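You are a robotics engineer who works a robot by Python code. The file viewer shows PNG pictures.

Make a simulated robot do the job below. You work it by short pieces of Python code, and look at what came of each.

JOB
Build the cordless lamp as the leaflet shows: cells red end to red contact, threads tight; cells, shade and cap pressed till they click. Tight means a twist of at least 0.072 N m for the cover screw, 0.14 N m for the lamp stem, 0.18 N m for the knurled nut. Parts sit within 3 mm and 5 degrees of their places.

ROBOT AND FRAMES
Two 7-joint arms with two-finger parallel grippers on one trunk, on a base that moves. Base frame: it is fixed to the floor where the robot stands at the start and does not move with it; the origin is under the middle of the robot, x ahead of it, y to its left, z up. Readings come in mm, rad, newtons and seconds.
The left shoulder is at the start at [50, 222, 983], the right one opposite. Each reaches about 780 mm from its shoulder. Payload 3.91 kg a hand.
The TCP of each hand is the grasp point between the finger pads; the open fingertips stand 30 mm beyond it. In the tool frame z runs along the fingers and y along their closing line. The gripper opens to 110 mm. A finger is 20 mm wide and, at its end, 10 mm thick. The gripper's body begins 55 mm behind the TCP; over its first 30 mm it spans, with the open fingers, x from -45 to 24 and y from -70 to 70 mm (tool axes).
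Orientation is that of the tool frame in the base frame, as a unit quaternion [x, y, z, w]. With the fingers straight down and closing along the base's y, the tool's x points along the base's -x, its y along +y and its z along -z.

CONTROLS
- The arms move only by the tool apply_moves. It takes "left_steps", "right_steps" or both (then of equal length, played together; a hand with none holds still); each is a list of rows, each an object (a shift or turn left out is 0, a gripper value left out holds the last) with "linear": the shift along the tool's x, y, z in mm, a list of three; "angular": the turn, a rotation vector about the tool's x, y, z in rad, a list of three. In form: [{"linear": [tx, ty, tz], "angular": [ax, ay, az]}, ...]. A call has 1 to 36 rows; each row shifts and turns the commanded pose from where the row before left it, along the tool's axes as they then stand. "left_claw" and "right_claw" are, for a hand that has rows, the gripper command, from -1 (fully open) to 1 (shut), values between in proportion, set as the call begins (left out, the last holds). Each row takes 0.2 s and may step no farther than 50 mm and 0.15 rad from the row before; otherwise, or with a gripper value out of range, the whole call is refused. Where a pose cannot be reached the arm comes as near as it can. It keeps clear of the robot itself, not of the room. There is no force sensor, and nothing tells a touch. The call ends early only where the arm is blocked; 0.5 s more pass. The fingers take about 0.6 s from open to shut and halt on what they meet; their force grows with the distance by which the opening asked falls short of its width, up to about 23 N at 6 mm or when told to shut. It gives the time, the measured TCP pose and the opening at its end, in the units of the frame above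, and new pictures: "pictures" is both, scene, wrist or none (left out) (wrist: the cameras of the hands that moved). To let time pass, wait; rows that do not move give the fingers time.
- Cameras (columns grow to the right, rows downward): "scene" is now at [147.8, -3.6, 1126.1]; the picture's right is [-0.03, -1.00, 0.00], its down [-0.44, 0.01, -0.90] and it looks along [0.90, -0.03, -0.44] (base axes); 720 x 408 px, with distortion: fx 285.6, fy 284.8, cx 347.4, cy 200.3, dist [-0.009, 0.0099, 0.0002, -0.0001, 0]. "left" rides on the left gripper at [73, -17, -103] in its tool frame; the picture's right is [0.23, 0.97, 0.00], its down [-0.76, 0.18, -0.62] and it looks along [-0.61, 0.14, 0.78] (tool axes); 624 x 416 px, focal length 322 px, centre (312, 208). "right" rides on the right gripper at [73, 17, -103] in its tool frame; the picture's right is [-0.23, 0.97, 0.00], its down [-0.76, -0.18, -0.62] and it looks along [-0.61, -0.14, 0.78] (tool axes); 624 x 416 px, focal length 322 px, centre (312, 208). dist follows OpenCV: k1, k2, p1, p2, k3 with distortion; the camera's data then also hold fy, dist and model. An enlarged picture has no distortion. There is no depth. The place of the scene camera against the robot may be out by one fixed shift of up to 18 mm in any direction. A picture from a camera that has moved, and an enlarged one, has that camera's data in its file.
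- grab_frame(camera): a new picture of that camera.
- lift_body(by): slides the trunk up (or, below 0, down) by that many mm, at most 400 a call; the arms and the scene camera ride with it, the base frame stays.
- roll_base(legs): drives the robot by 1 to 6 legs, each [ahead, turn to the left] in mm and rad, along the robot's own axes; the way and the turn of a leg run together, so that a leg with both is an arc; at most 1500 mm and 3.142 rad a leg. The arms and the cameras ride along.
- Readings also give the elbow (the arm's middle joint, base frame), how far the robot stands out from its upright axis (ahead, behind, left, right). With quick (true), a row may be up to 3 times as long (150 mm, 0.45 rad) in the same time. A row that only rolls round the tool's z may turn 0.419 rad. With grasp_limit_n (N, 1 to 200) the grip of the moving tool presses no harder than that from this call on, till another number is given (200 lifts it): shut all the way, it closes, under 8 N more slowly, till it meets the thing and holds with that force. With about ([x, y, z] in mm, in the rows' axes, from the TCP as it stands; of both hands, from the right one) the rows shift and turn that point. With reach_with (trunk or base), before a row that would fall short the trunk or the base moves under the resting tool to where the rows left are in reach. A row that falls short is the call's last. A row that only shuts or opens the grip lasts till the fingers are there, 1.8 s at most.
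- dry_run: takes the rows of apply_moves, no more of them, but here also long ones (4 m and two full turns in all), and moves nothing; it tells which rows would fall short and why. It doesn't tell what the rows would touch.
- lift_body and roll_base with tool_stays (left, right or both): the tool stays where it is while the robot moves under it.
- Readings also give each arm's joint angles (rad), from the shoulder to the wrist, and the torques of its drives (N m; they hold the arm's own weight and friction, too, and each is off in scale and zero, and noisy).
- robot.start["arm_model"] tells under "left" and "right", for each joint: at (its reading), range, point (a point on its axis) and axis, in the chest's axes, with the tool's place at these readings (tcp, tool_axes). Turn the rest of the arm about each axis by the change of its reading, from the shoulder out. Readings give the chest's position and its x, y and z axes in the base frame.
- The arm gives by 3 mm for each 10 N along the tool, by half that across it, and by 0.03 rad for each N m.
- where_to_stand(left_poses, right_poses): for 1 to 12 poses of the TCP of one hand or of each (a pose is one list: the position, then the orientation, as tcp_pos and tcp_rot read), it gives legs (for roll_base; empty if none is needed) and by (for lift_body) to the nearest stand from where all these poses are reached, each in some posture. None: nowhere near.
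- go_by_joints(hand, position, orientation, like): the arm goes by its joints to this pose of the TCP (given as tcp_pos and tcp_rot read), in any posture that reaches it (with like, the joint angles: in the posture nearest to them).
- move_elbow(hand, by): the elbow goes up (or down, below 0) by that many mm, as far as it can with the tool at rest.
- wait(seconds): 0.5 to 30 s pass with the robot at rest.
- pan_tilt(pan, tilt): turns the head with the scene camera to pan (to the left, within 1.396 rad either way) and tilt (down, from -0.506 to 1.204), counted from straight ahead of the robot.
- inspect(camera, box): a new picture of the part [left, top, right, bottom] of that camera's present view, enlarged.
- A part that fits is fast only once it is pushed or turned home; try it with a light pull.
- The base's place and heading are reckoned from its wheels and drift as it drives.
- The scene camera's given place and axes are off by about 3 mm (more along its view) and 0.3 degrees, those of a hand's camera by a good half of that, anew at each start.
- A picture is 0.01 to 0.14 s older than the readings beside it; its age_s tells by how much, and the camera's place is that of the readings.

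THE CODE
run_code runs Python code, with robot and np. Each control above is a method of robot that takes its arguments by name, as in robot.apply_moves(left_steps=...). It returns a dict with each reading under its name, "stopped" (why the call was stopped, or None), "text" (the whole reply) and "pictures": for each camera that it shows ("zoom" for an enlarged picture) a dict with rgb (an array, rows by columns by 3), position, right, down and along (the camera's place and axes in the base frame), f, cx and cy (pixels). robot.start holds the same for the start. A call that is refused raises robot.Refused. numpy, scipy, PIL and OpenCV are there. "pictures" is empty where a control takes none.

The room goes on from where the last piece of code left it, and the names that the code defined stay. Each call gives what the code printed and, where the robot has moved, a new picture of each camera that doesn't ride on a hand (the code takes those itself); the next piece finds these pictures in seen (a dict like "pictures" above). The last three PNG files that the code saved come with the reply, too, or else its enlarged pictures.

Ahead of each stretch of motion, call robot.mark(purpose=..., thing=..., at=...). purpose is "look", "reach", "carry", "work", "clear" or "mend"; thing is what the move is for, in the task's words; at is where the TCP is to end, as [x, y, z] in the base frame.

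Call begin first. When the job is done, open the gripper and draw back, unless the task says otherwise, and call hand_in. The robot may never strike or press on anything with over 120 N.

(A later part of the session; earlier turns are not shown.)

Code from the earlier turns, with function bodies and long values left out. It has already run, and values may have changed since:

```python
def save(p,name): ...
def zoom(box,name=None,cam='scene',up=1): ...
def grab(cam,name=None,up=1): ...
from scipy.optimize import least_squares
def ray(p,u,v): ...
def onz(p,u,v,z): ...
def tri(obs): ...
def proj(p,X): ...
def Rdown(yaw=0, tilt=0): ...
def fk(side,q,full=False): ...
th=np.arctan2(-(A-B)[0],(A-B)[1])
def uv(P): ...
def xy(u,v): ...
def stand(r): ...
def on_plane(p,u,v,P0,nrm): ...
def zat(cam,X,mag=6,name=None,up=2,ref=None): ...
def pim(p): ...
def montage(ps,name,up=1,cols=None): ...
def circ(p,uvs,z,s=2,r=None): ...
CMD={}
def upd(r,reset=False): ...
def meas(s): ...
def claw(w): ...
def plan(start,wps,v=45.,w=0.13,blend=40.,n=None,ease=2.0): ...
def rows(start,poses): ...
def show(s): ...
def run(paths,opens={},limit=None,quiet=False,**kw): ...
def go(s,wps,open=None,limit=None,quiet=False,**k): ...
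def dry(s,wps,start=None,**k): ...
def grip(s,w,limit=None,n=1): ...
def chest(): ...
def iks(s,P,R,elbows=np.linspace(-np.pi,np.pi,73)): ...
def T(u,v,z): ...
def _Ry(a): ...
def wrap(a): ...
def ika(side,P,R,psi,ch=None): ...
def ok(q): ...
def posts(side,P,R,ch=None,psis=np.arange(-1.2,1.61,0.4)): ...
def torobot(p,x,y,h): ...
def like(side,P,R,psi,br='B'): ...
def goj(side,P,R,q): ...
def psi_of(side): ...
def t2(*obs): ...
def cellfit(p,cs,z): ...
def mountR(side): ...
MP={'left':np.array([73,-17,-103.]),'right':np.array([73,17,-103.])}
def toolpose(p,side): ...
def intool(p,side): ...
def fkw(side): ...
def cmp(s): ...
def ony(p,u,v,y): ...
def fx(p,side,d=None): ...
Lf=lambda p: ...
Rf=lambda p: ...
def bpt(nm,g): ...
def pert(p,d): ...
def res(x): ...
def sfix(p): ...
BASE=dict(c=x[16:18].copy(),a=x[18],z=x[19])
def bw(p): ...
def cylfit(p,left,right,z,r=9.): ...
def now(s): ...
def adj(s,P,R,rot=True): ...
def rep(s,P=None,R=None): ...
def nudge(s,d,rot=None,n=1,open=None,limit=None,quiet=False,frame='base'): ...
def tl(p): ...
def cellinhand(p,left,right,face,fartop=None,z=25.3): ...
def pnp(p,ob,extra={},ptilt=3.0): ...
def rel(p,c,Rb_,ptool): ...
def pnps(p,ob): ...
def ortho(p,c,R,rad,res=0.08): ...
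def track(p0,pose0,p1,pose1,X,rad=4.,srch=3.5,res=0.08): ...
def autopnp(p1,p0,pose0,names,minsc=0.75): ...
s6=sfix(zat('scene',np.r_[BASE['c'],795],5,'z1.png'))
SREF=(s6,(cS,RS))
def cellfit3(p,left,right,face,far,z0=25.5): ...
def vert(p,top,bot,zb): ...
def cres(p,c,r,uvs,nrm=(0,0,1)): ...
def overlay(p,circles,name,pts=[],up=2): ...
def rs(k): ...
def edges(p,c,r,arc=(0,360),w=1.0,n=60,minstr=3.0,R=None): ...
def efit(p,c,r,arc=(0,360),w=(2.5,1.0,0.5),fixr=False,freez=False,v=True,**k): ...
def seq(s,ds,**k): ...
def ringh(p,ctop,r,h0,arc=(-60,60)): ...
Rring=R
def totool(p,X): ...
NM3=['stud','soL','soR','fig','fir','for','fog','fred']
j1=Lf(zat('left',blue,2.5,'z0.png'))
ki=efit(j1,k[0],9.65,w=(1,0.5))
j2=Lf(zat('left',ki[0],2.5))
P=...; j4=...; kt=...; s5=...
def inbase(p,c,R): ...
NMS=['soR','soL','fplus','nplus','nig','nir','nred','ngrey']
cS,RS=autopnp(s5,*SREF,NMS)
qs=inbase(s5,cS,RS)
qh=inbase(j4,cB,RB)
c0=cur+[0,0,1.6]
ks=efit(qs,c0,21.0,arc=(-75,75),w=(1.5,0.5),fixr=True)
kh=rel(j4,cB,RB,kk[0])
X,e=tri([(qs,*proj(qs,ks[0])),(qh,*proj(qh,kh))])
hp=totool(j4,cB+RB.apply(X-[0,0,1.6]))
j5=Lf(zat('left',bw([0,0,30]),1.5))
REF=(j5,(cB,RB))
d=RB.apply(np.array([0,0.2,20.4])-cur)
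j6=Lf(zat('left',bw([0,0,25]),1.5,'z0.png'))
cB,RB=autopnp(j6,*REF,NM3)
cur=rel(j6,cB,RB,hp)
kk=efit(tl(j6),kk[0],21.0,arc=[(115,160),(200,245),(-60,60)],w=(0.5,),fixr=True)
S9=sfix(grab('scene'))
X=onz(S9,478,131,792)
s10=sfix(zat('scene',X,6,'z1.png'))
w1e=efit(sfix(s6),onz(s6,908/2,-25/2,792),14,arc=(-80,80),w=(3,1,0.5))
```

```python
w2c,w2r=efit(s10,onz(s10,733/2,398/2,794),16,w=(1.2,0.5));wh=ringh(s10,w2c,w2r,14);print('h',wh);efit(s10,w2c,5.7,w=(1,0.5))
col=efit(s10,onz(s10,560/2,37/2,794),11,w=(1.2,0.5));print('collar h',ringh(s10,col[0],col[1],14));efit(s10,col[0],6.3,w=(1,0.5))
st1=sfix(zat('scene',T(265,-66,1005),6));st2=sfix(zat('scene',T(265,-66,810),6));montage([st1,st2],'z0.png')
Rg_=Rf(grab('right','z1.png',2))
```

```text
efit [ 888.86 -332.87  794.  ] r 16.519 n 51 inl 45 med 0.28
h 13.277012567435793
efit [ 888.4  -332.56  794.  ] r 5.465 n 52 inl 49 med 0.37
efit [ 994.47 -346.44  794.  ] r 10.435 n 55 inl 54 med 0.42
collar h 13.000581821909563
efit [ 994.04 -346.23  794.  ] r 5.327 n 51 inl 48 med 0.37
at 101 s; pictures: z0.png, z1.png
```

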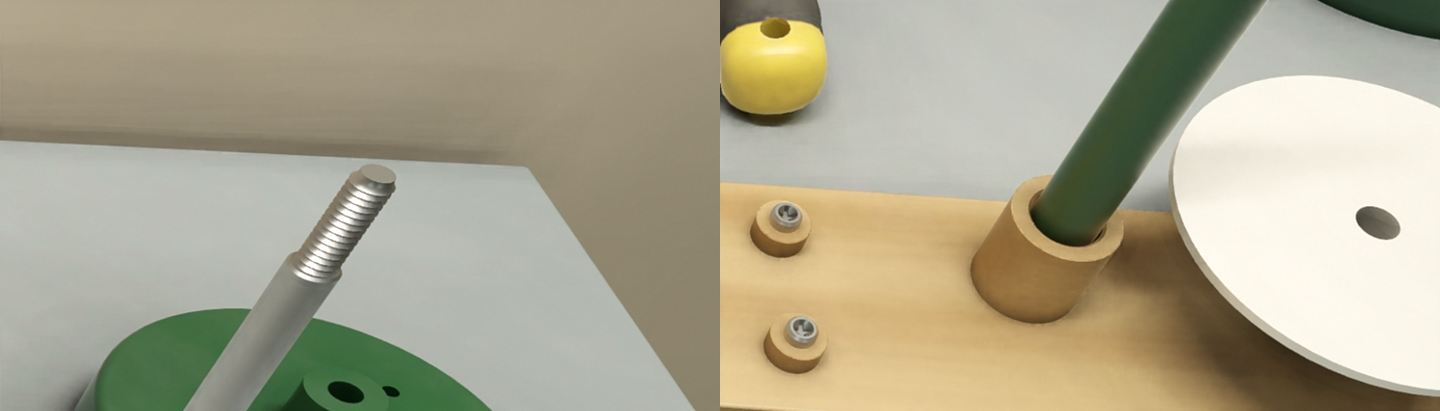

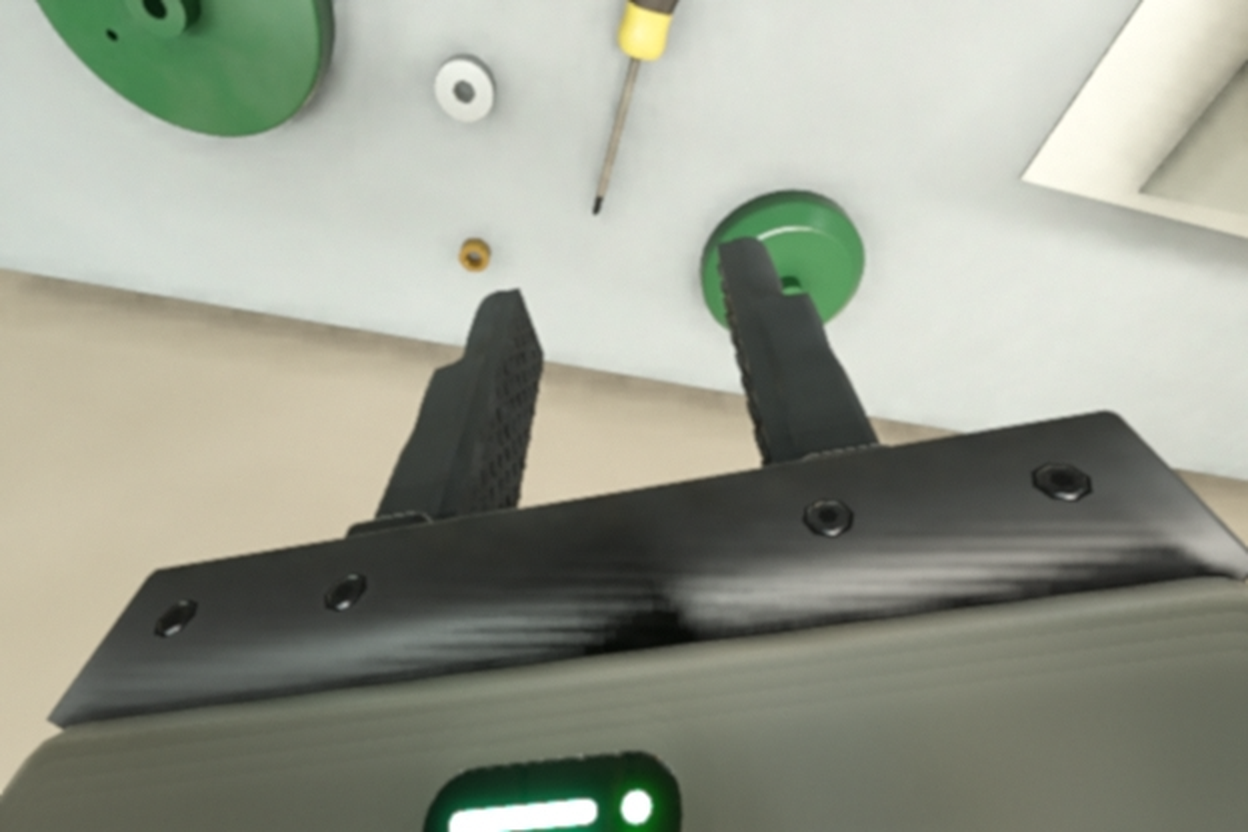

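```python
sk=efit(st2,onz(st2,1068-720,218,817),15,arc=[(-100,100)],w=(3,1,0.5));print(ringh(st2,sk[0],sk[1],30,arc=(-70,70)))
sb_=efit(st2,onz(st2,1025-720,275,787),15,arc=[(-80,80)],w=(3,1,0.5))
dd=sb_[0]-st1['position'];dd[2]=0
stemtop=on_plane(st1,377,174,sb_[0],dd);print('stem top',stemtop,uv(stemtop),'shoulder',on_plane(st1,315,265,sb_[0],dd))
STEM=np.array([[*stemtop[:2],787],stemtop])
def segd(a,b,c,d):
    t=np.linspace(0,1,40)[:,None];A=a+(b-a)*t;C=c+(d-c)*np.linspace(0,1,60)[:,None]
    return np.min(np.linalg.norm(A[:,None]-C[None],axis=2))
def clear(side,P,R,psi,obst):
    qs,e=ika(side,P,R,psi)
    if not qs: return None
    c,C=chest();S=c+C@np.array([50,222.2*(1 if side=='left' else -1),0]);W=P+R.apply([0,0,-190]);f=lambda v:P+R.apply(v)
    cam=f(MP[side]+[10,0,-12])
    parts={'upper':(S,e,50),'elbow':(e,e,65),'fore':(e,W,42),'wrist':(W,f([0,0,-125]),50),'body':(f([0,-50,-80]),f([0,50,-80]),36),'box':(f([-35,0,-85]),f([-35,0,-110]),22),'cam':(cam,f([40,0,-150]),25),'fing':(f([0,0,-50]),f([0,0,20]),30)}
    return {k:round(segd(a,b,*obst)-r-6) for k,(a,b,r) in parts.items()}
w2b=efit(Rg_,w2c,16.4,w=(4,2,1))
for yaw,tilt in((0,0),(np.pi/2,0),(np.pi/2,0.3),(0.9,0.3)):
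    R=Rdown(th+yaw,tilt);P=w2c+[0,0,-4]-26*R.apply([0,0,1])
    print(yaw,tilt);posts('right',P,R,psis=[0.2])
    for psi in(0.0,0.3):print(psi,clear('right',P,R,psi,STEM))
```

```text
efit [ 703.24 -257.18  817.  ] r 15.006 n 32 inl 32 med 0.15
31.39009992441744
efit [ 702.57 -256.16  787.  ] r 14.978 n 26 inl 26 med 0.12
stem top [ 701.92 -256.7  1015.84] [259.42 -58.52] shoulder [ 701.89 -256.73  996.43]
efit [ 887.86 -334.52  794.  ] r 16.169 n 60 inl 60 med 0.28
0 0
0.2 elb [ 205. -194. 1081.] [ 1.46  0.82 -1.76  1.02  1.65 -1.3   0.49] | [ 1.46  0.82 -1.76  1.02 -1.5   1.3  -2.66]
0.0 {'upper': 100, 'elbow': 85, 'fore': 56, 'wrist': 146, 'body': 159, 'box': 209, 'cam': 87, 'fing': 166}
0.3 {'upper': 106, 'elbow': 91, 'fore': 62, 'wrist': 146, 'body': 159, 'box': 209, 'cam': 87, 'fing': 166}
1.5707963267948966 0
0.2 elb [ 205. -194. 1081.] [ 1.46  0.82 -1.76  1.02  1.65 -1.3  -1.08] | [ 1.46  0.82 -1.76  1.02 -1.5   1.3   2.06]
0.0 {'upper': 100, 'elbow': 85, 'fore': 56, 'wrist': 146, 'body': 110, 'box': 173, 'cam': 179, 'fing': 166}
0.3 {'upper': 106, 'elbow': 91, 'fore': 62, 'wrist': 146, 'body': 110, 'box': 173, 'cam': 179, 'fing': 166}
1.5707963267948966 0.3
0.2 elb [ 191. -217. 1074.] [ 1.41  0.91 -1.71  0.95  1.95 -1.21 -1.34] | [ 1.41  0.91 -1.71  0.95 -1.19  1.21  1.81]
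0.0 {'upper': 123, 'elbow': 108, 'fore': 88, 'wrist': 156, 'body': 118, 'box': 174, 'cam': 199, 'fing': 166}
0.3 {'upper': 126, 'elbow': 112, 'fore': 91, 'wrist': 156, 'body': 118, 'box': 174, 'cam': 199, 'fing': 166}
0.9 0.3
0.2 elb [ 170. -248. 1081.] [ 1.42  1.04 -1.74  1.25  1.73 -1.   -0.45] | [ 1.42  1.04 -1.74  1.25 -1.41  1.    2.69]
0.0 {'upper': 157, 'elbow': 146, 'fore': 86, 'wrist': 121, 'body': 101, 'box': 170, 'cam': 124, 'fing': 155}
0.3 {'upper': 159, 'elbow': 149, 'fore': 87, 'wrist': 121, 'body': 101, 'box': 170, 'cam': 124, 'fing': 155}
at 101 s; pictures: none, as the robot has not moved
```

```python
w1c=np.r_[w1e[0][:2],793.5];Rw1=Rdown(th+np.radians(160));Rw2=Rdown(th+np.pi/2);w2c=w2b[0]
robot.mark(purpose='reach',thing='steel weights',at=[float(v) for v in w1c+[0,0,22]])
P,R=CMD['left']
pr=plan(CMD['right'],[(w2c+[0,0,130],Rdown(th+1.3)),(w2c+[0,0,58],Rw2)],blend=60,w=0.14)
pl=plan(CMD['left'],[(P+[0,0,62],R),(w1c+[1,0,92],Rw1),(w1c+[1,0,57],Rw1)],blend=22,v=30,n=len(pr))
run({'left':pl,'right':pr},{'left':44,'right':44})
k1=Lf(zat('left',w1c,2.5,'z0.png'));k2=Rf(zat('right',w2c,2.5,'z1.png'))
a1_=efit(k1,w1c,16.3,w=(3,1,0.5));a2_=efit(k2,w2c,16.3,w=(3,1,0.5));print(k1['tool'][0],k2['tool'][0])
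print(ringh(k1,*a1_,13),ringh(k2,*a2_,13))
```

```text
left tcp [770.4 -69.9 849.1] err [-0.05  0.91 -1.4 ] rot err(mrad) [ 2.51  1.29 -2.61] open 44.1 q [ 1.6  -0.24 -1.89  1.09 -1.39  1.3   0.65] tau [11.32  1.27  4.34  0.17 -0.07 -0.03  0.02] elbow [ 671.7  188.1 1113.7]
right tcp [ 889.4 -335.1  851.8] err [ 1.54 -0.58 -0.2 ] rot err(mrad) [1.59 1.21 1.24] open 44.5 q [ 1.67  0.81 -2.05  1.05  1.84 -1.25 -1.1 ] tau [13.52  0.53  5.39 -1.06 -0.16  0.05  0.01] elbow [ 611.9 -369.2 1126.6]
efit [767.46 -69.45 793.5 ] r 16.09 n 55 inl 42 med 0.42
efit [ 887.66 -336.03  794.  ] r 16.122 n 60 inl 52 med 0.4
[768.74 -69.75 848.61] [ 888.6  -336.61  850.93]
15.02393417608124 14.426988362613802
at 103 s; pictures: scene, z0.png, z1.png
```

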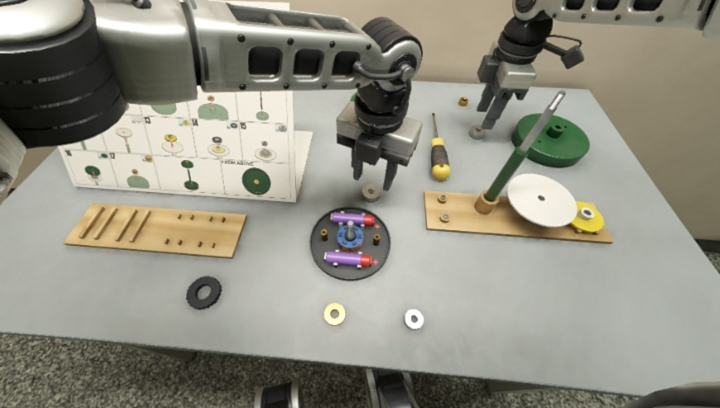

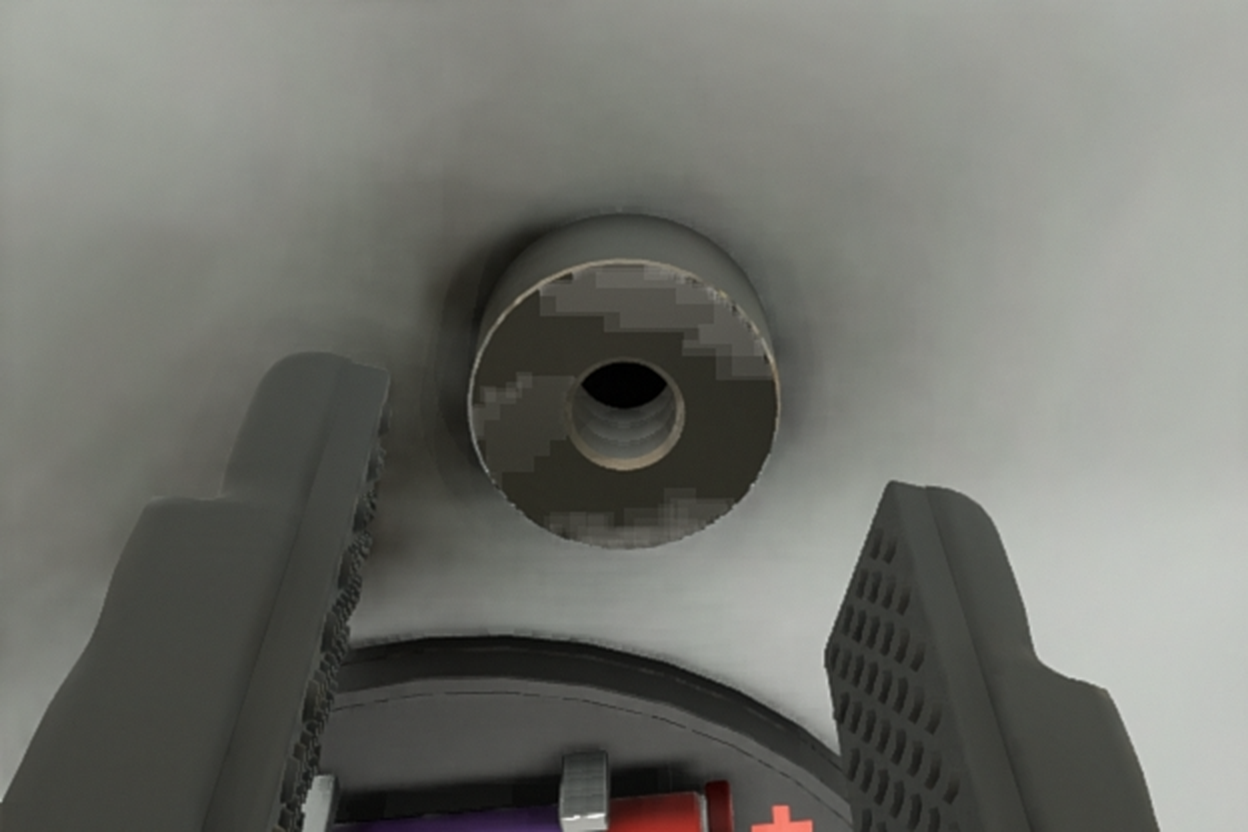

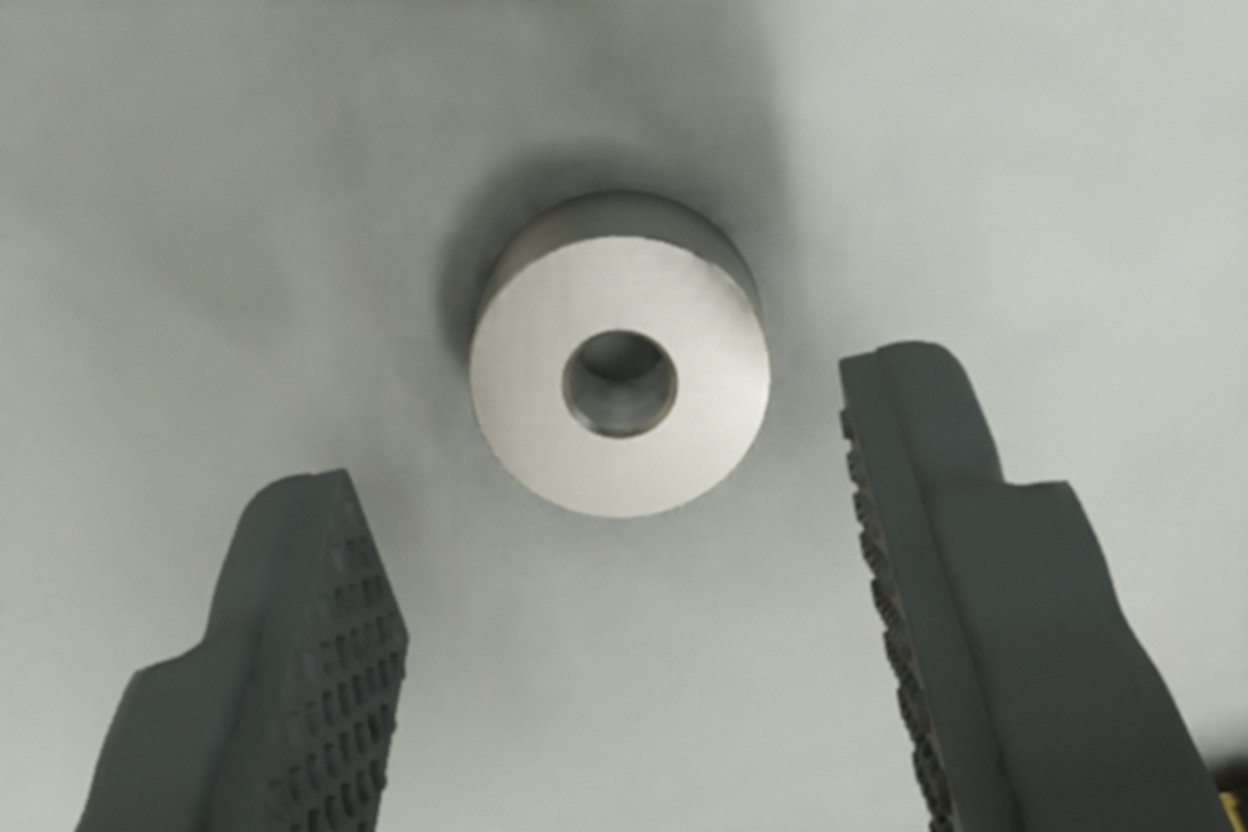

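```python
a1_=efit(k1,a1_[0],16.0,w=(0.5,),freez=True);a2_=efit(k2,a2_[0],16.0,w=(0.5,),freez=True)
paths={}
for s,k_,a,ox in(('left',k1,a1_,2.5),('right',k2,a2_,-2.5)):
    P,R=k_['tool'];d=np.r_[a[0][:2],a[0][2]+22.3]-R.apply([ox,0,0])*[1,1,0]-P;print(d)
    paths[s]=[(CMD[s][0]+d*f_,CMD[s][1]) for f_ in([0.6,0.6,0.15],[1,1,0.5],[1,1,0.85],[1,1,1])]
run(paths,{'left':40,'right':40})
k3=Lf(zat('left',a1_[0],2.5));k4=Rf(zat('right',a2_[0],2.5))
t1=efit(tl(k3),totool(k3,a1_[0]),16.0,w=(3,1,0.5),freez=True);t2_=efit(tl(k4),totool(k4,a2_[0]),16.0,w=(3,1,0.5),freez=True)
if max(abs(t1[0][1]),abs(t2_[0][1]))<2.2:
    run({'left':[CMD['left']],'right':[CMD['right']]},{'left':0,'right':0})
    k3=Lf(zat('left',a1_[0],2.5));k4=Rf(zat('right',a2_[0],2.5))
    t1=efit(tl(k3),t1[0]*[1,0,1],16.0,arc=[(-60,60),(115,245)],w=(1,0.5),fixr=True);t2_=efit(tl(k4),t2_[0]*[1,0,1],16.0,arc=[(-60,60),(115,245)],w=(1,0.5),fixr=True)
montage([overlay(tl(k3),[t1],None,up=1),overlay(tl(k4),[t2_],None,up=1)],'z0.png')
```

```text
efit [767.84 -69.6  794.39] r 16.0 n 52 inl 42 med 0.41
efit [ 887.4  -336.52  795.22] r 16.0 n 60 inl 52 med 0.37
[ -2.92   1.61 -31.92]
[ -1.87  -2.32 -33.42]
left tcp [766.1 -69.3 815.8] err [-1.43 -0.11 -2.78] rot err(mrad) [ 3.13  3.2  -2.61] open 40.1 q [ 1.53 -0.25 -1.93  1.07 -1.42  1.25  0.65] tau [11.38  0.51  3.99  0.25 -0.11 -0.11  0.1 ] elbow [ 669.7  186.  1093.9]
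right tcp [ 887.4 -337.2  818.1] err [ 1.41 -0.36 -0.48] rot err(mrad) [1.59 1.21 1.24] open 40.5 q [ 1.59  0.8  -2.04  1.02  1.84 -1.2  -1.11] tau [12.98  0.31  5.51 -1.49 -0.15  0.12  0.02] elbow [ 617.6 -367.2 1110.3]
efit [ 3.56 -1.23 19.92] r 16.0 n 57 inl 34 med 0.88
efit [-2.83 -0.31 23.11] r 16.0 n 58 inl 45 med 0.51
left tcp [766.1 -69.4 815.7] err [-1.43 -0.21 -2.88] rot err(mrad) [ 1.22  3.81 -2.61] open 32.0 q [ 1.53 -0.25 -1.93  1.07 -1.42  1.25  0.65] tau [11.48  0.24  3.91  0.03 -0.11 -0.02  0.06] elbow [ 669.7  186.  1093.9]
right tcp [ 887.3 -337.2  817.9] err [ 1.31 -0.36 -0.68] rot err(mrad) [1.59 1.21 1.24] open 31.8 q [ 1.59  0.8  -2.04  1.02  1.84 -1.2  -1.11] tau [13.12  0.5   5.18 -1.22 -0.08  0.02 -0.09] elbow [ 617.6 -367.2 1110.3]
efit [ 3.5  -0.65 19.92] r 16.0 n 40 inl 30 med 0.6
efit [-3.    0.39 23.11] r 16.0 n 41 inl 30 med 0.55
at 105 s; pictures: scene, z0.png
```

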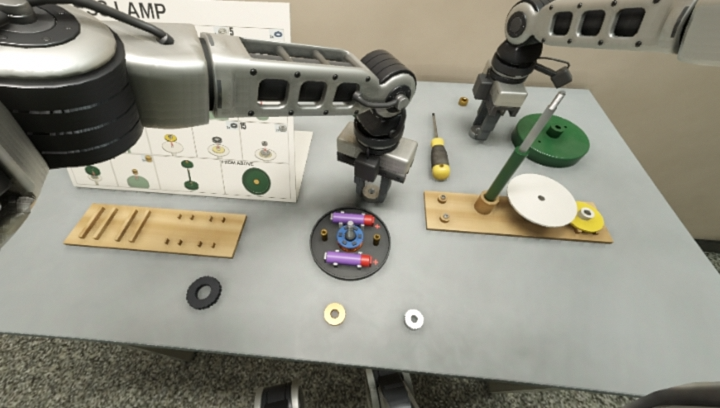

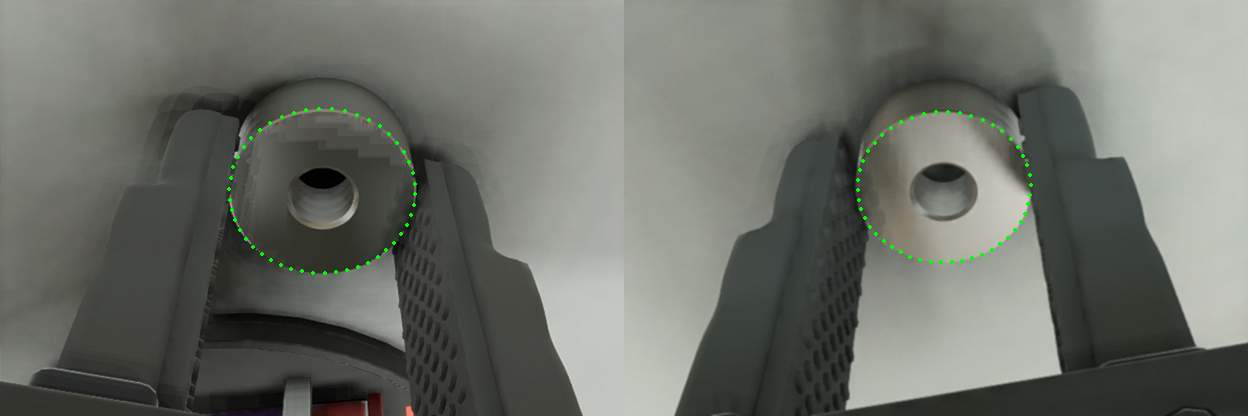

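```python
BASE.update(c=np.array([679.9,-15.1]),a=-1.8485,z=779.0)
Rcell=Rdown(BASE['a']+np.pi);soL=bw([-41.9,0,27.2])
robot.mark(purpose='carry',thing='steel weights',at=[float(v) for v in soL+[0,0,15]])
P,R=CMD['left'];Pt=np.r_[soL[:2],0]-np.r_[Rcell.apply([2.4,-0.3,0])[:2],0]+[1.2,0,0]
wp=[(np.r_[P[:2],885],R),(Pt+[0,0,892],Rcell),(Pt+[0,0,853],Rcell)]
pl=plan(CMD['left'],wp,blend=20,v=30,w=0.14)
P,R=CMD['right'];Pw=T(400,30,990)
pr=plan(CMD['right'],[(P+[0,0,130],R),(Pw,R)],blend=60,n=len(pl))
print(min(min(clear('right',p_,R_,0.1,STEM).values()) for p_,R_ in pr))
run({'left':pl,'right':pr})
k5=Lf(zat('left',bw([-25,0,30]),1.5,'z0.png'))
s5=sfix(zat('scene',bw([-10,0,30]),6,'z1.png'))
```

```text
63
left tcp [692.9  25.  852.2] err [-0.06 -2.59 -0.8 ] rot err(mrad) [-4.    1.99 -1.69] open 32.0 q [ 1.66  0.14 -1.88  1.78 -1.54  1.25 -0.25] tau [10.69  0.83  5.19  0.59 -0.03 -0.1   0.09] elbow [ 679.8  301.6 1133.3]
right tcp [ 862.3 -210.6  989.6] err [ 1.17 -1.36 -0.4 ] rot err(mrad) [1.59 1.21 1.24] open 31.8 q [ 2.    0.74 -2.03  1.4   1.91 -1.48 -0.71] tau [12.58 -1.09  6.79 -1.71 -0.04  0.01 -0.11] elbow [ 609.  -351.9 1198.6]
at 108 s; pictures: scene, z0.png, z1.png
```

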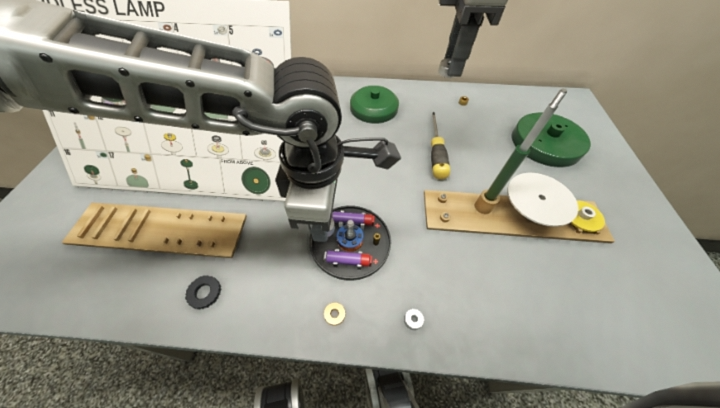

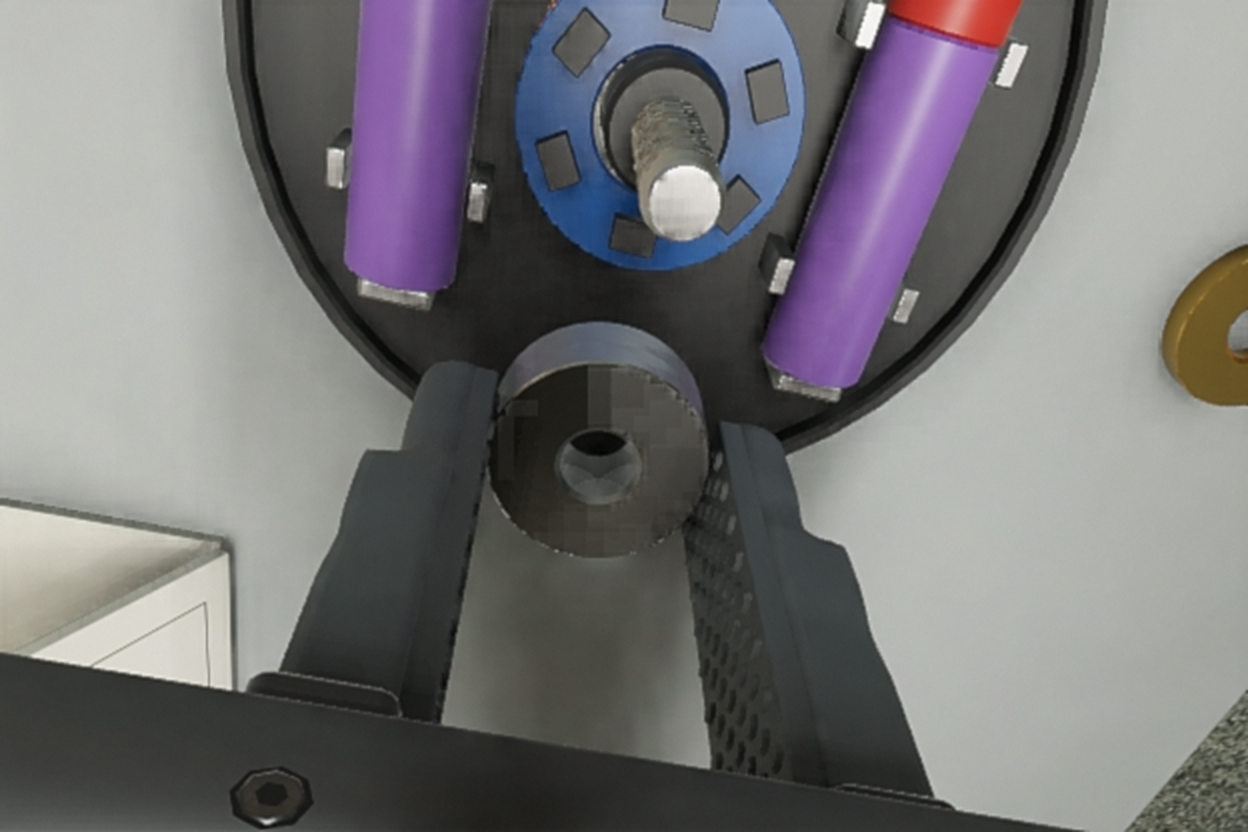

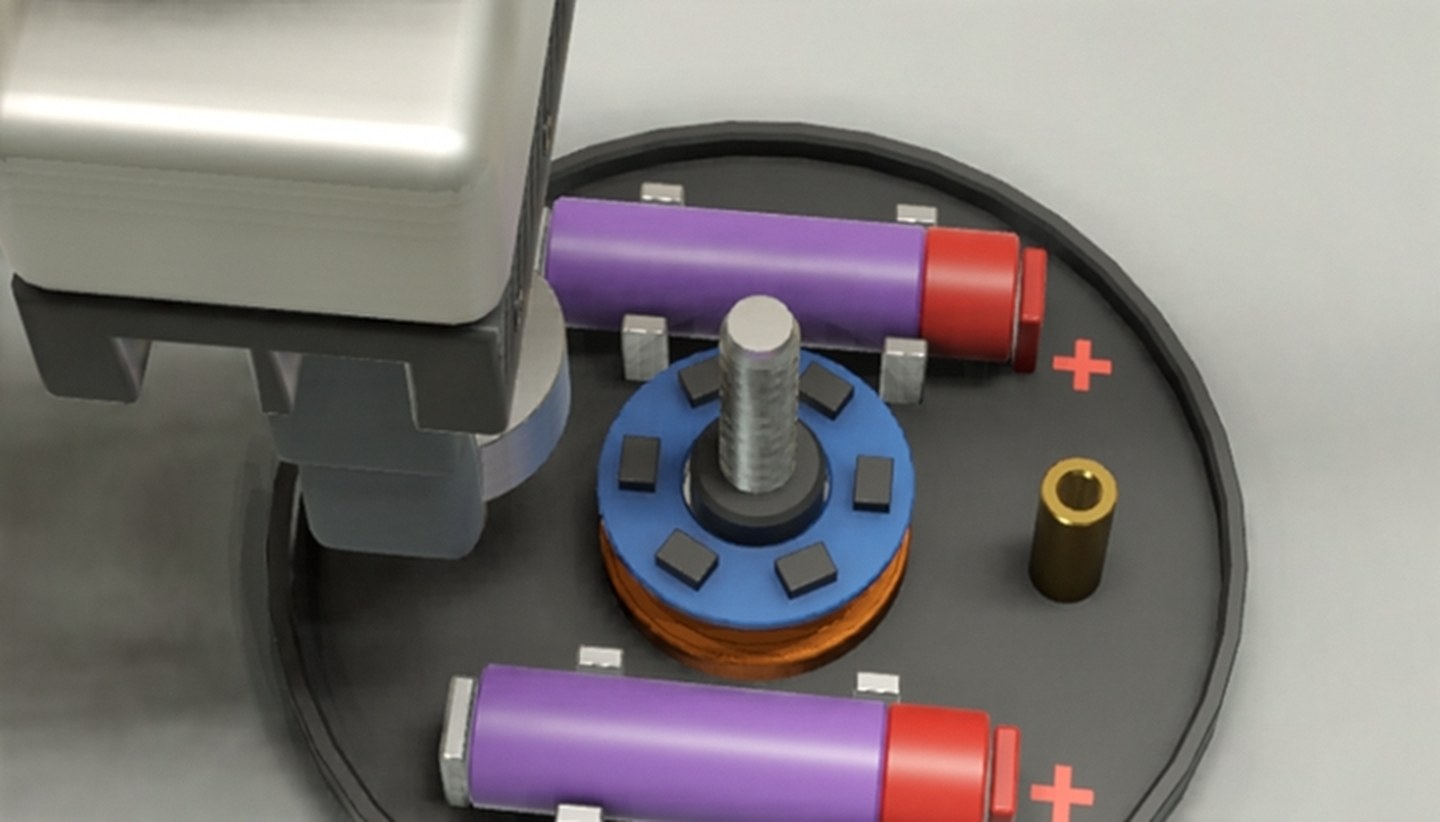

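```python
cB,RB=pnp(k5,{'stud':(685,202),'fog':(336,168),'fig':(477,202),'nig':(782,276),'nog':(906,306),'nir':(870,25),'nor':(1012,63)})
cS,RS=pnp(s5,{'stud':(761,322),'soR':(1080,491),'fplus':(1082,365),'nplus':(1062,793),'fig':(645,322),'fir':(906,346),'nig':(600,657),'nir':(878,684),'fog':(662,191),'for':(916,213)})
SREF2=(s5,(cS,RS))
qh=inbase(k5,cB,RB);qs=inbase(s5,cS,RS)
hb=[(601,322),(560,329),(520,356),(650,333),(688,369)];ht=[(601,557),(560,549),(510,513),(650,546),(690,513),(601,364)]
sb=[(569,405),(555,445),(525,478),(490,498)];stp=[(568,345),(553,297),(540,405)]
def rs(k): return np.r_[cres(qh,k[:3]-[0,0,k[3]],16.4,hb),cres(qh,k[:3],16.3,ht),cres(qs,k[:3]-[0,0,k[3]],16.4,sb),cres(qs,k[:3],16.3,stp)]
f=least_squares(rs,[-42,0,50,15]);print(f.x,np.round(f.fun,1))
hp=totool(k5,cB+RB.apply(f.x[:3]-[0,0,f.x[3]]));print(hp)
montage([overlay(qh,[(f.x[:3],16.4),(f.x[:3]-[0,0,f.x[3]],16.4)],None,up=1),overlay(qs,[(f.x[:3],16.4),(f.x[:3]-[0,0,f.x[3]],16.4)],None,up=1)],'z0.png')
```

```text
base [680.37 -15.92 778.87] ang -1.847 tilt [-0.48  1.29] res px [0.5 1.1 0.2 0.9 1.1 0.6 1.8]
base [680.57 -15.4  779.57] ang -1.849 tilt [ 2.73 -0.77] res px [0.7 0.9 1.8 1.9 1.7 0.6 0.3 1.5 0.8 0.4]
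[-40.97   0.17  50.31  13.34] [ 0.1  0.4  0.2  0.7 -1.2  0.4 -1.  -1.8  0.1 -1.5 -4.6  0.4  0.4 -0.3 -0.4  3.5 -1.7 -0.4]
[ 2.08  0.04 36.13]
at 108 s; pictures: z0.png
```

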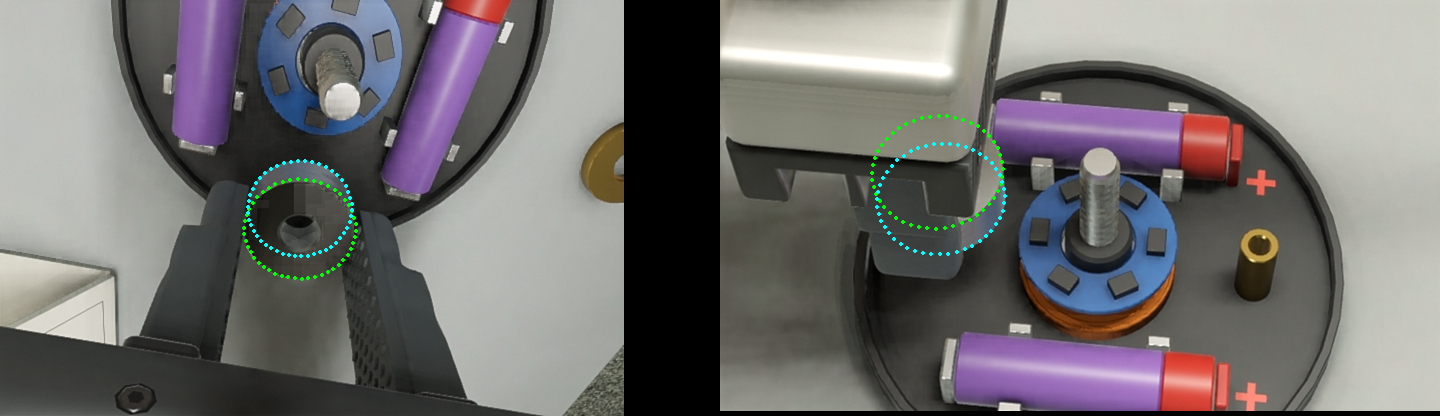

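```python
REF=(k5,(cB,RB));NM4=['stud','fog','fig','nig','nog','nir','nor']
cur=rel(k5,cB,RB,hp)
nudge('left',RB.apply(np.array([-41.9,0.3,29.5])-cur),n=2)
k6=Lf(zat('left',bw([-20,0,30]),1.5))
cB,RB=autopnp(k6,*REF,NM4);cur=rel(k6,cB,RB,hp);print(cur)
if np.linalg.norm(cur[:2]-[-41.9,0])<0.9:
    REF=(k6,(cB,RB));d=RB.apply(np.array([-41.9,0.2,20.0])-cur)
    seq('left',[d*[1,1,0.1],d*[1,1,0.5],d])
    k7=Lf(zat('left',bw([-20,0,25]),1.5,'z0.png'))
    cB,RB=autopnp(k7,*REF,NM4);cur=rel(k7,cB,RB,hp);print(cur)
```

```text
left tcp [693.5  28.4 845.9] err [ 0.17 -0.04  0.37] rot err(mrad) [-4.    1.99 -1.69] open 32.0 q [ 1.65  0.14 -1.9   1.77 -1.56  1.24 -0.26] tau [10.34  1.49  5.14  0.67 -0.11 -0.18  0.04] elbow [ 682.8  301.3 1126.9]
['stud', 'fog', 'fig', 'nig', 'nog', 'nor']
base [680.7  -16.17 778.48] ang -1.8476 tilt [-0.29  0.3 ] res px [0.2 0.4 0.2 0.1 0.  0.2]
[-43.13   0.33  28.93]
at 109 s; pictures: scene, 368_zoom.png
```

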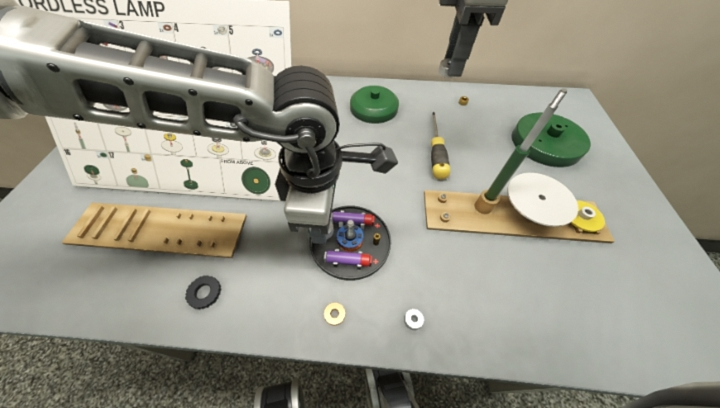

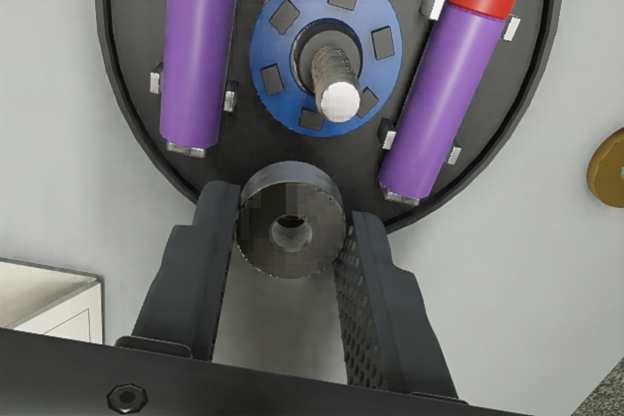

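```python
def servo(side,look,goal,tol=0.45,tries=3,gain=1.0):
    """look() -> (cur,Rot); small lateral corrections until within tol"""
    cur,Rr=look()
    for i in range(tries):
        e=np.array(goal,float)-cur
        if np.linalg.norm(e[:2])<tol: break
        nudge(side,Rr.apply([e[0]*gain,e[1]*gain,0]),quiet=True);cur,Rr=look()
    return cur,Rr
def mklook(side,at,mag,names,hp,fn=None):
    def look():
        global REF,cB,RB,LP
        LP=fx(zat(side,at,mag,fn),side);cB,RB=autopnp(LP,*REF,names);cur=rel(LP,cB,RB,hp);print('   cur',cur);return cur,RB
    return look
REF=(k6,(cB,RB));look=mklook('left',bw([-20,0,30]),1.5,NM4,hp,'z0.png')
cur,Rr=servo('left',look,[-41.9,0,0])
if np.linalg.norm(cur[:2]-[-41.9,0])<0.6:
    d=RB.apply(np.array([-41.9,0.2,20.0])-cur)
    seq('left',[d*[1,1,0.15],d*[1,1,0.55],d]);cur,Rr=look()
```

```text
['stud', 'fog', 'fig', 'nig', 'nog', 'nor']
base [680.71 -16.16 778.48] ang -1.8476 tilt [-0.12  0.14] res px [0.1 0.  0.  0.  0.  0. ]
   cur [-43.13   0.34  28.92]
['stud', 'fog', 'fig', 'nig', 'nog', 'nor']
base [679.55 -14.54 778.73] ang -1.8469 tilt [ 0.56 -0.86] res px [0.4 0.1 0.3 0.2 0.1 0.3]
   cur [-42.11  -0.55  28.81]
['stud', 'fog', 'fig', 'nig', 'nog', 'nor']
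base [679.71 -14.28 780.1 ] ang -1.8479 tilt [1.85 0.91] res px [0.9 0.5 0.1 0.4 0.8 0.2]
   cur [-41.12   0.45  29.36]
['stud', 'fog', 'fig', 'nig', 'nog', 'nor']
base [679.7  -14.19 778.33] ang -1.8478 tilt [ 1.04 -0.58] res px [0.6 0.2 0.2 0.3 0.2 0.1]
   cur [-41.82  -0.67  29.04]
at 111 s; pictures: scene, z0.png
```

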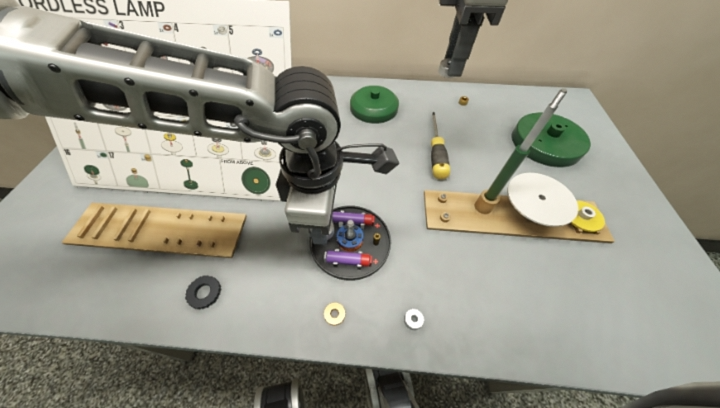

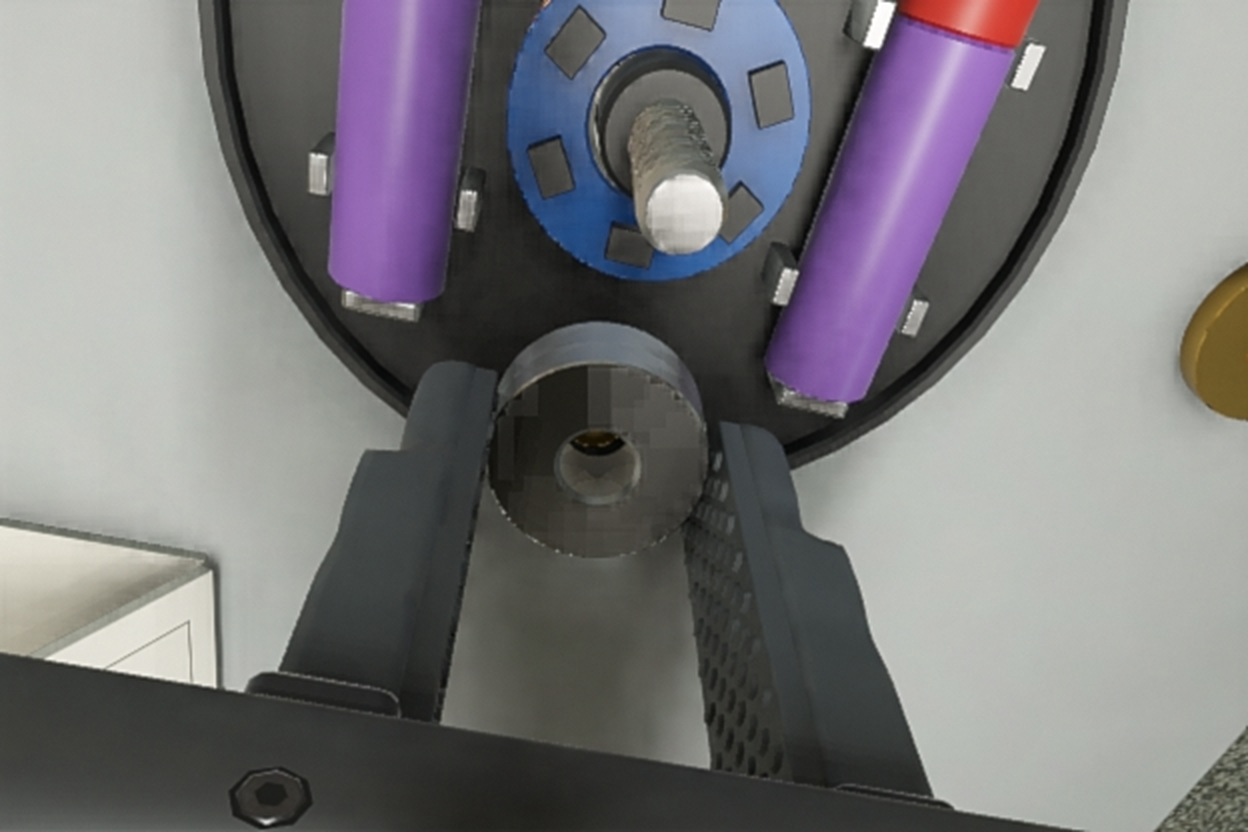

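```python
d=RB.apply([0.1,0.3,-9.0])
seq('left',[d*[1,1,0.15],d*[1,1,0.55],d]);cur,Rr=look()
if cur[2]<21.5:
    REF=(LP,(cB,RB))
    nudge('left',RB.apply([(-41.9-cur[0])*0.5,-cur[1]*0.5,5.4-cur[2]]),n=3);cur,Rr=look()
```

```text
left tcp [692.8  27.5 835.2] err [-0.39 -0.2  -1.34] rot err(mrad) [-4.    1.99 -1.69] open 32.0 q [ 1.63  0.14 -1.91  1.76 -1.58  1.23 -0.25] tau [10.68  0.67  5.28  0.67 -0.12 -0.18  0.08] elbow [ 681.4  303.1 1117.4]
['stud', 'fog', 'fig', 'nig', 'nog', 'nor']
base [680.19 -15.54 777.78] ang -1.8463 tilt [1.04 0.41] res px [0.5 0.2 0.6 0.2 0.4 0.1]
   cur [-42.28   0.3   19.8 ]
left tcp [692.2  27.8 821.7] err [-0.79  0.22 -0.43] rot err(mrad) [-4.    1.99 -1.69] open 32.0 q [ 1.6   0.13 -1.93  1.75 -1.6   1.21 -0.25] tau [10.36  0.32  5.22  0.61 -0.01 -0.12  0.02] elbow [ 678.8  298.6 1112.3]
['stud', 'fog', 'fig', 'nig', 'nog', 'nor']
base [680.14 -14.72 778.63] ang -1.8471 tilt [ 0.26 -1.  ] res px [0.4 0.5 0.4 0.5 0.3 0.2]
   cur [-42.26  -0.38   6.03]
at 112 s; pictures: scene, z0.png
```

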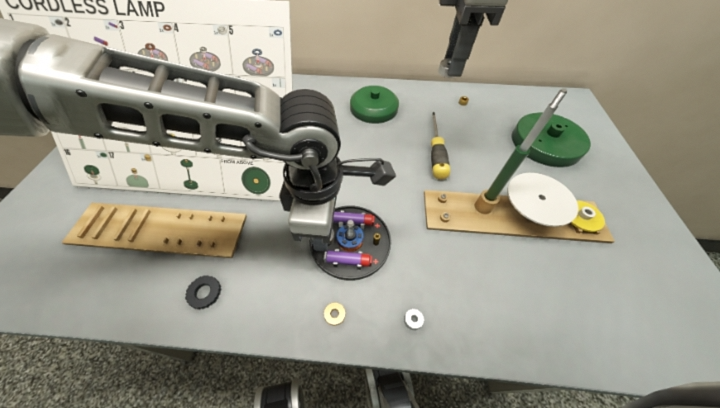

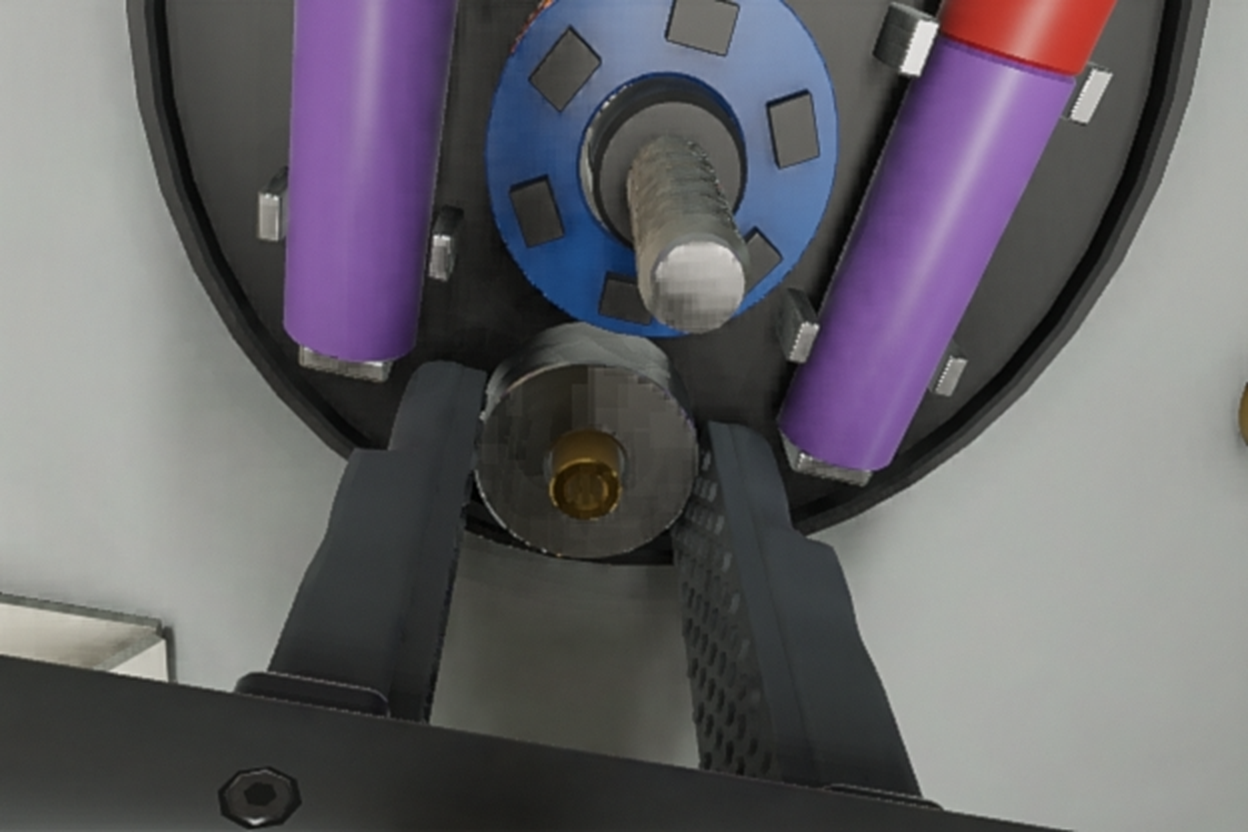

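```python
robot.mark(purpose='clear',thing='first steel weight',at=[float(v) for v in T(130,400,960)])
grip('left',38)
soR=bw([41.9,0,27.2])
robot.mark(purpose='carry',thing='second steel weight',at=[float(v) for v in soR+[0,0,18]])
P,R=CMD['left']
pl=plan(CMD['left'],[(P+[0,0,75],R),(T(130,420,960),R)],blend=30,v=42)
P,R=CMD['right'];Pt=np.r_[soR[:2],0]-np.r_[Rcell.apply([-4,0,0])[:2],0]+[-0.7,0.8,0]
pr=[CMD['right']]*3+plan(CMD['right'],[(T(330,125,975),Rcell),(Pt+[0,0,925],Rcell),(Pt+[0,0,858],Rcell)],blend=45,v=38)
print(min(min(clear('right',p_,R_,0.1,STEM).values()) for p_,R_ in pr),[clear('right',p_,R_,0.1,STEM) for p_,R_ in pr[-1:]])
print(robot.dry_run(left_steps=rows(CMD['left'],pl+[pl[-1]]*(len(pr)-len(pl))),right_steps=rows(CMD['right'],pr))['text'])
print([round(float(np.linalg.norm(a[0]-b[0]))) for a,b in zip(pl+[pl[-1]]*20,pr)])
```

```text
left tcp [692.2  27.7 821.8] err [-0.79  0.12 -0.33] rot err(mrad) [-4.    1.99 -1.69] open 37.9 q [ 1.6   0.13 -1.93  1.75 -1.6   1.21 -0.25] tau [10.2   0.58  4.87  0.8  -0.08 -0.13  0.08] elbow [ 678.8  298.6 1112.3]
39 [{'upper': 80, 'elbow': 65, 'fore': 39, 'wrist': 145, 'body': 143, 'box': 205, 'cam': 113, 'fing': 165}]
every row is in reach
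[331, 319, 312, 320, 320, 313, 310, 314, 321, 317, 308, 304, 307, 314, 317]
at 113 s; pictures: scene
```

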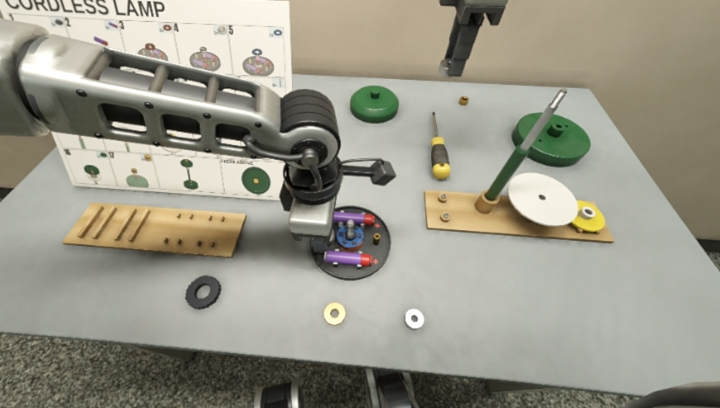

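```python
for psi in(0.1,0.3,0.5,0.7): print(psi,clear('right',Pt+[0,0,824],Rcell,psi,STEM))
posts('right',Pt+[0,0,824],Rcell,psis=[0.1,0.3,0.5,0.7])
pr=[CMD['right']]*3+plan(CMD['right'],[(T(330,125,975),Rcell),(Pt+[0,0,925],Rcell),(Pt+[0,0,875],Rcell)],blend=45,v=38)
run({'left':pl,'right':pr})
ps_=psi_of('right');print(ps_,clear('right',*meas('right'),ps_[0],STEM))
m1=Rf(zat('right',bw([25,0,30]),1.5,'z0.png'))
s5=sfix(zat('scene',bw([10,0,40]),5,'z1.png'))
```

```text
0.1 {'upper': 67, 'elbow': 52, 'fore': 23, 'wrist': 145, 'body': 143, 'box': 205, 'cam': 113, 'fing': 165}
0.3 {'upper': 86, 'elbow': 71, 'fore': 43, 'wrist': 145, 'body': 143, 'box': 205, 'cam': 113, 'fing': 165}
0.5 {'upper': 113, 'elbow': 98, 'fore': 68, 'wrist': 145, 'body': 143, 'box': 205, 'cam': 113, 'fing': 165}
0.7 {'upper': 144, 'elbow': 131, 'fore': 93, 'wrist': 145, 'body': 143, 'box': 205, 'cam': 113, 'fing': 165}
0.1 elb [ 221. -153. 1083.] [ 1.48  0.67 -1.84  2.16  1.33 -1.34  0.25] | [ 1.48  0.67 -1.84  2.16 -1.81  1.34 -2.89]
0.3 elb [ 226. -136. 1130.] [ 1.68  0.61 -2.06  2.16  1.41 -1.17  0.29] | [ 1.68  0.61 -2.06  2.16 -1.74  1.17 -2.85]
0.5 elb [ 226. -112. 1173.] [ 1.85  0.51 -2.25  2.16  1.48 -0.99  0.31] | [ 1.85  0.51 -2.25  2.16 -1.66  0.99 -2.83]
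0.7 elb [ 218.  -82. 1212.] [ 1.99  0.4  -2.41  2.16  1.57 -0.81  0.32] | [ 1.99  0.4  -2.41  2.16 -1.57  0.81 -2.82]
left tcp [704.4 239.2 957.8] err [-1.53  0.21 -2.2 ] rot err(mrad) [-4.    1.99 -1.69] open 37.9 q [ 1.91  0.89 -1.83  2.1  -1.38  1.47 -0.69] tau [ 8.68 -0.5   4.64 -0.13 -0.06 -0.13  0.06] elbow [ 569.6  493.  1171.5]
right tcp [668.6 -57.4 873.9] err [ 1.98  1.04 -1.1 ] rot err(mrad) [0.   0.   6.71] open 31.8 q [ 1.92  0.59 -2.12  2.2   1.61 -1.12  0.25] tau [ 9.69  0.26  5.52 -0.03 -0.17  0.1  -0.01] elbow [ 642.  -319.8 1188.1]
(np.float64(0.42), np.float64(2.9)) {'upper': 134, 'elbow': 120, 'fore': 90, 'wrist': 146, 'body': 145, 'box': 206, 'cam': 112, 'fing': 166}
at 116 s; pictures: scene, z0.png, z1.png
```

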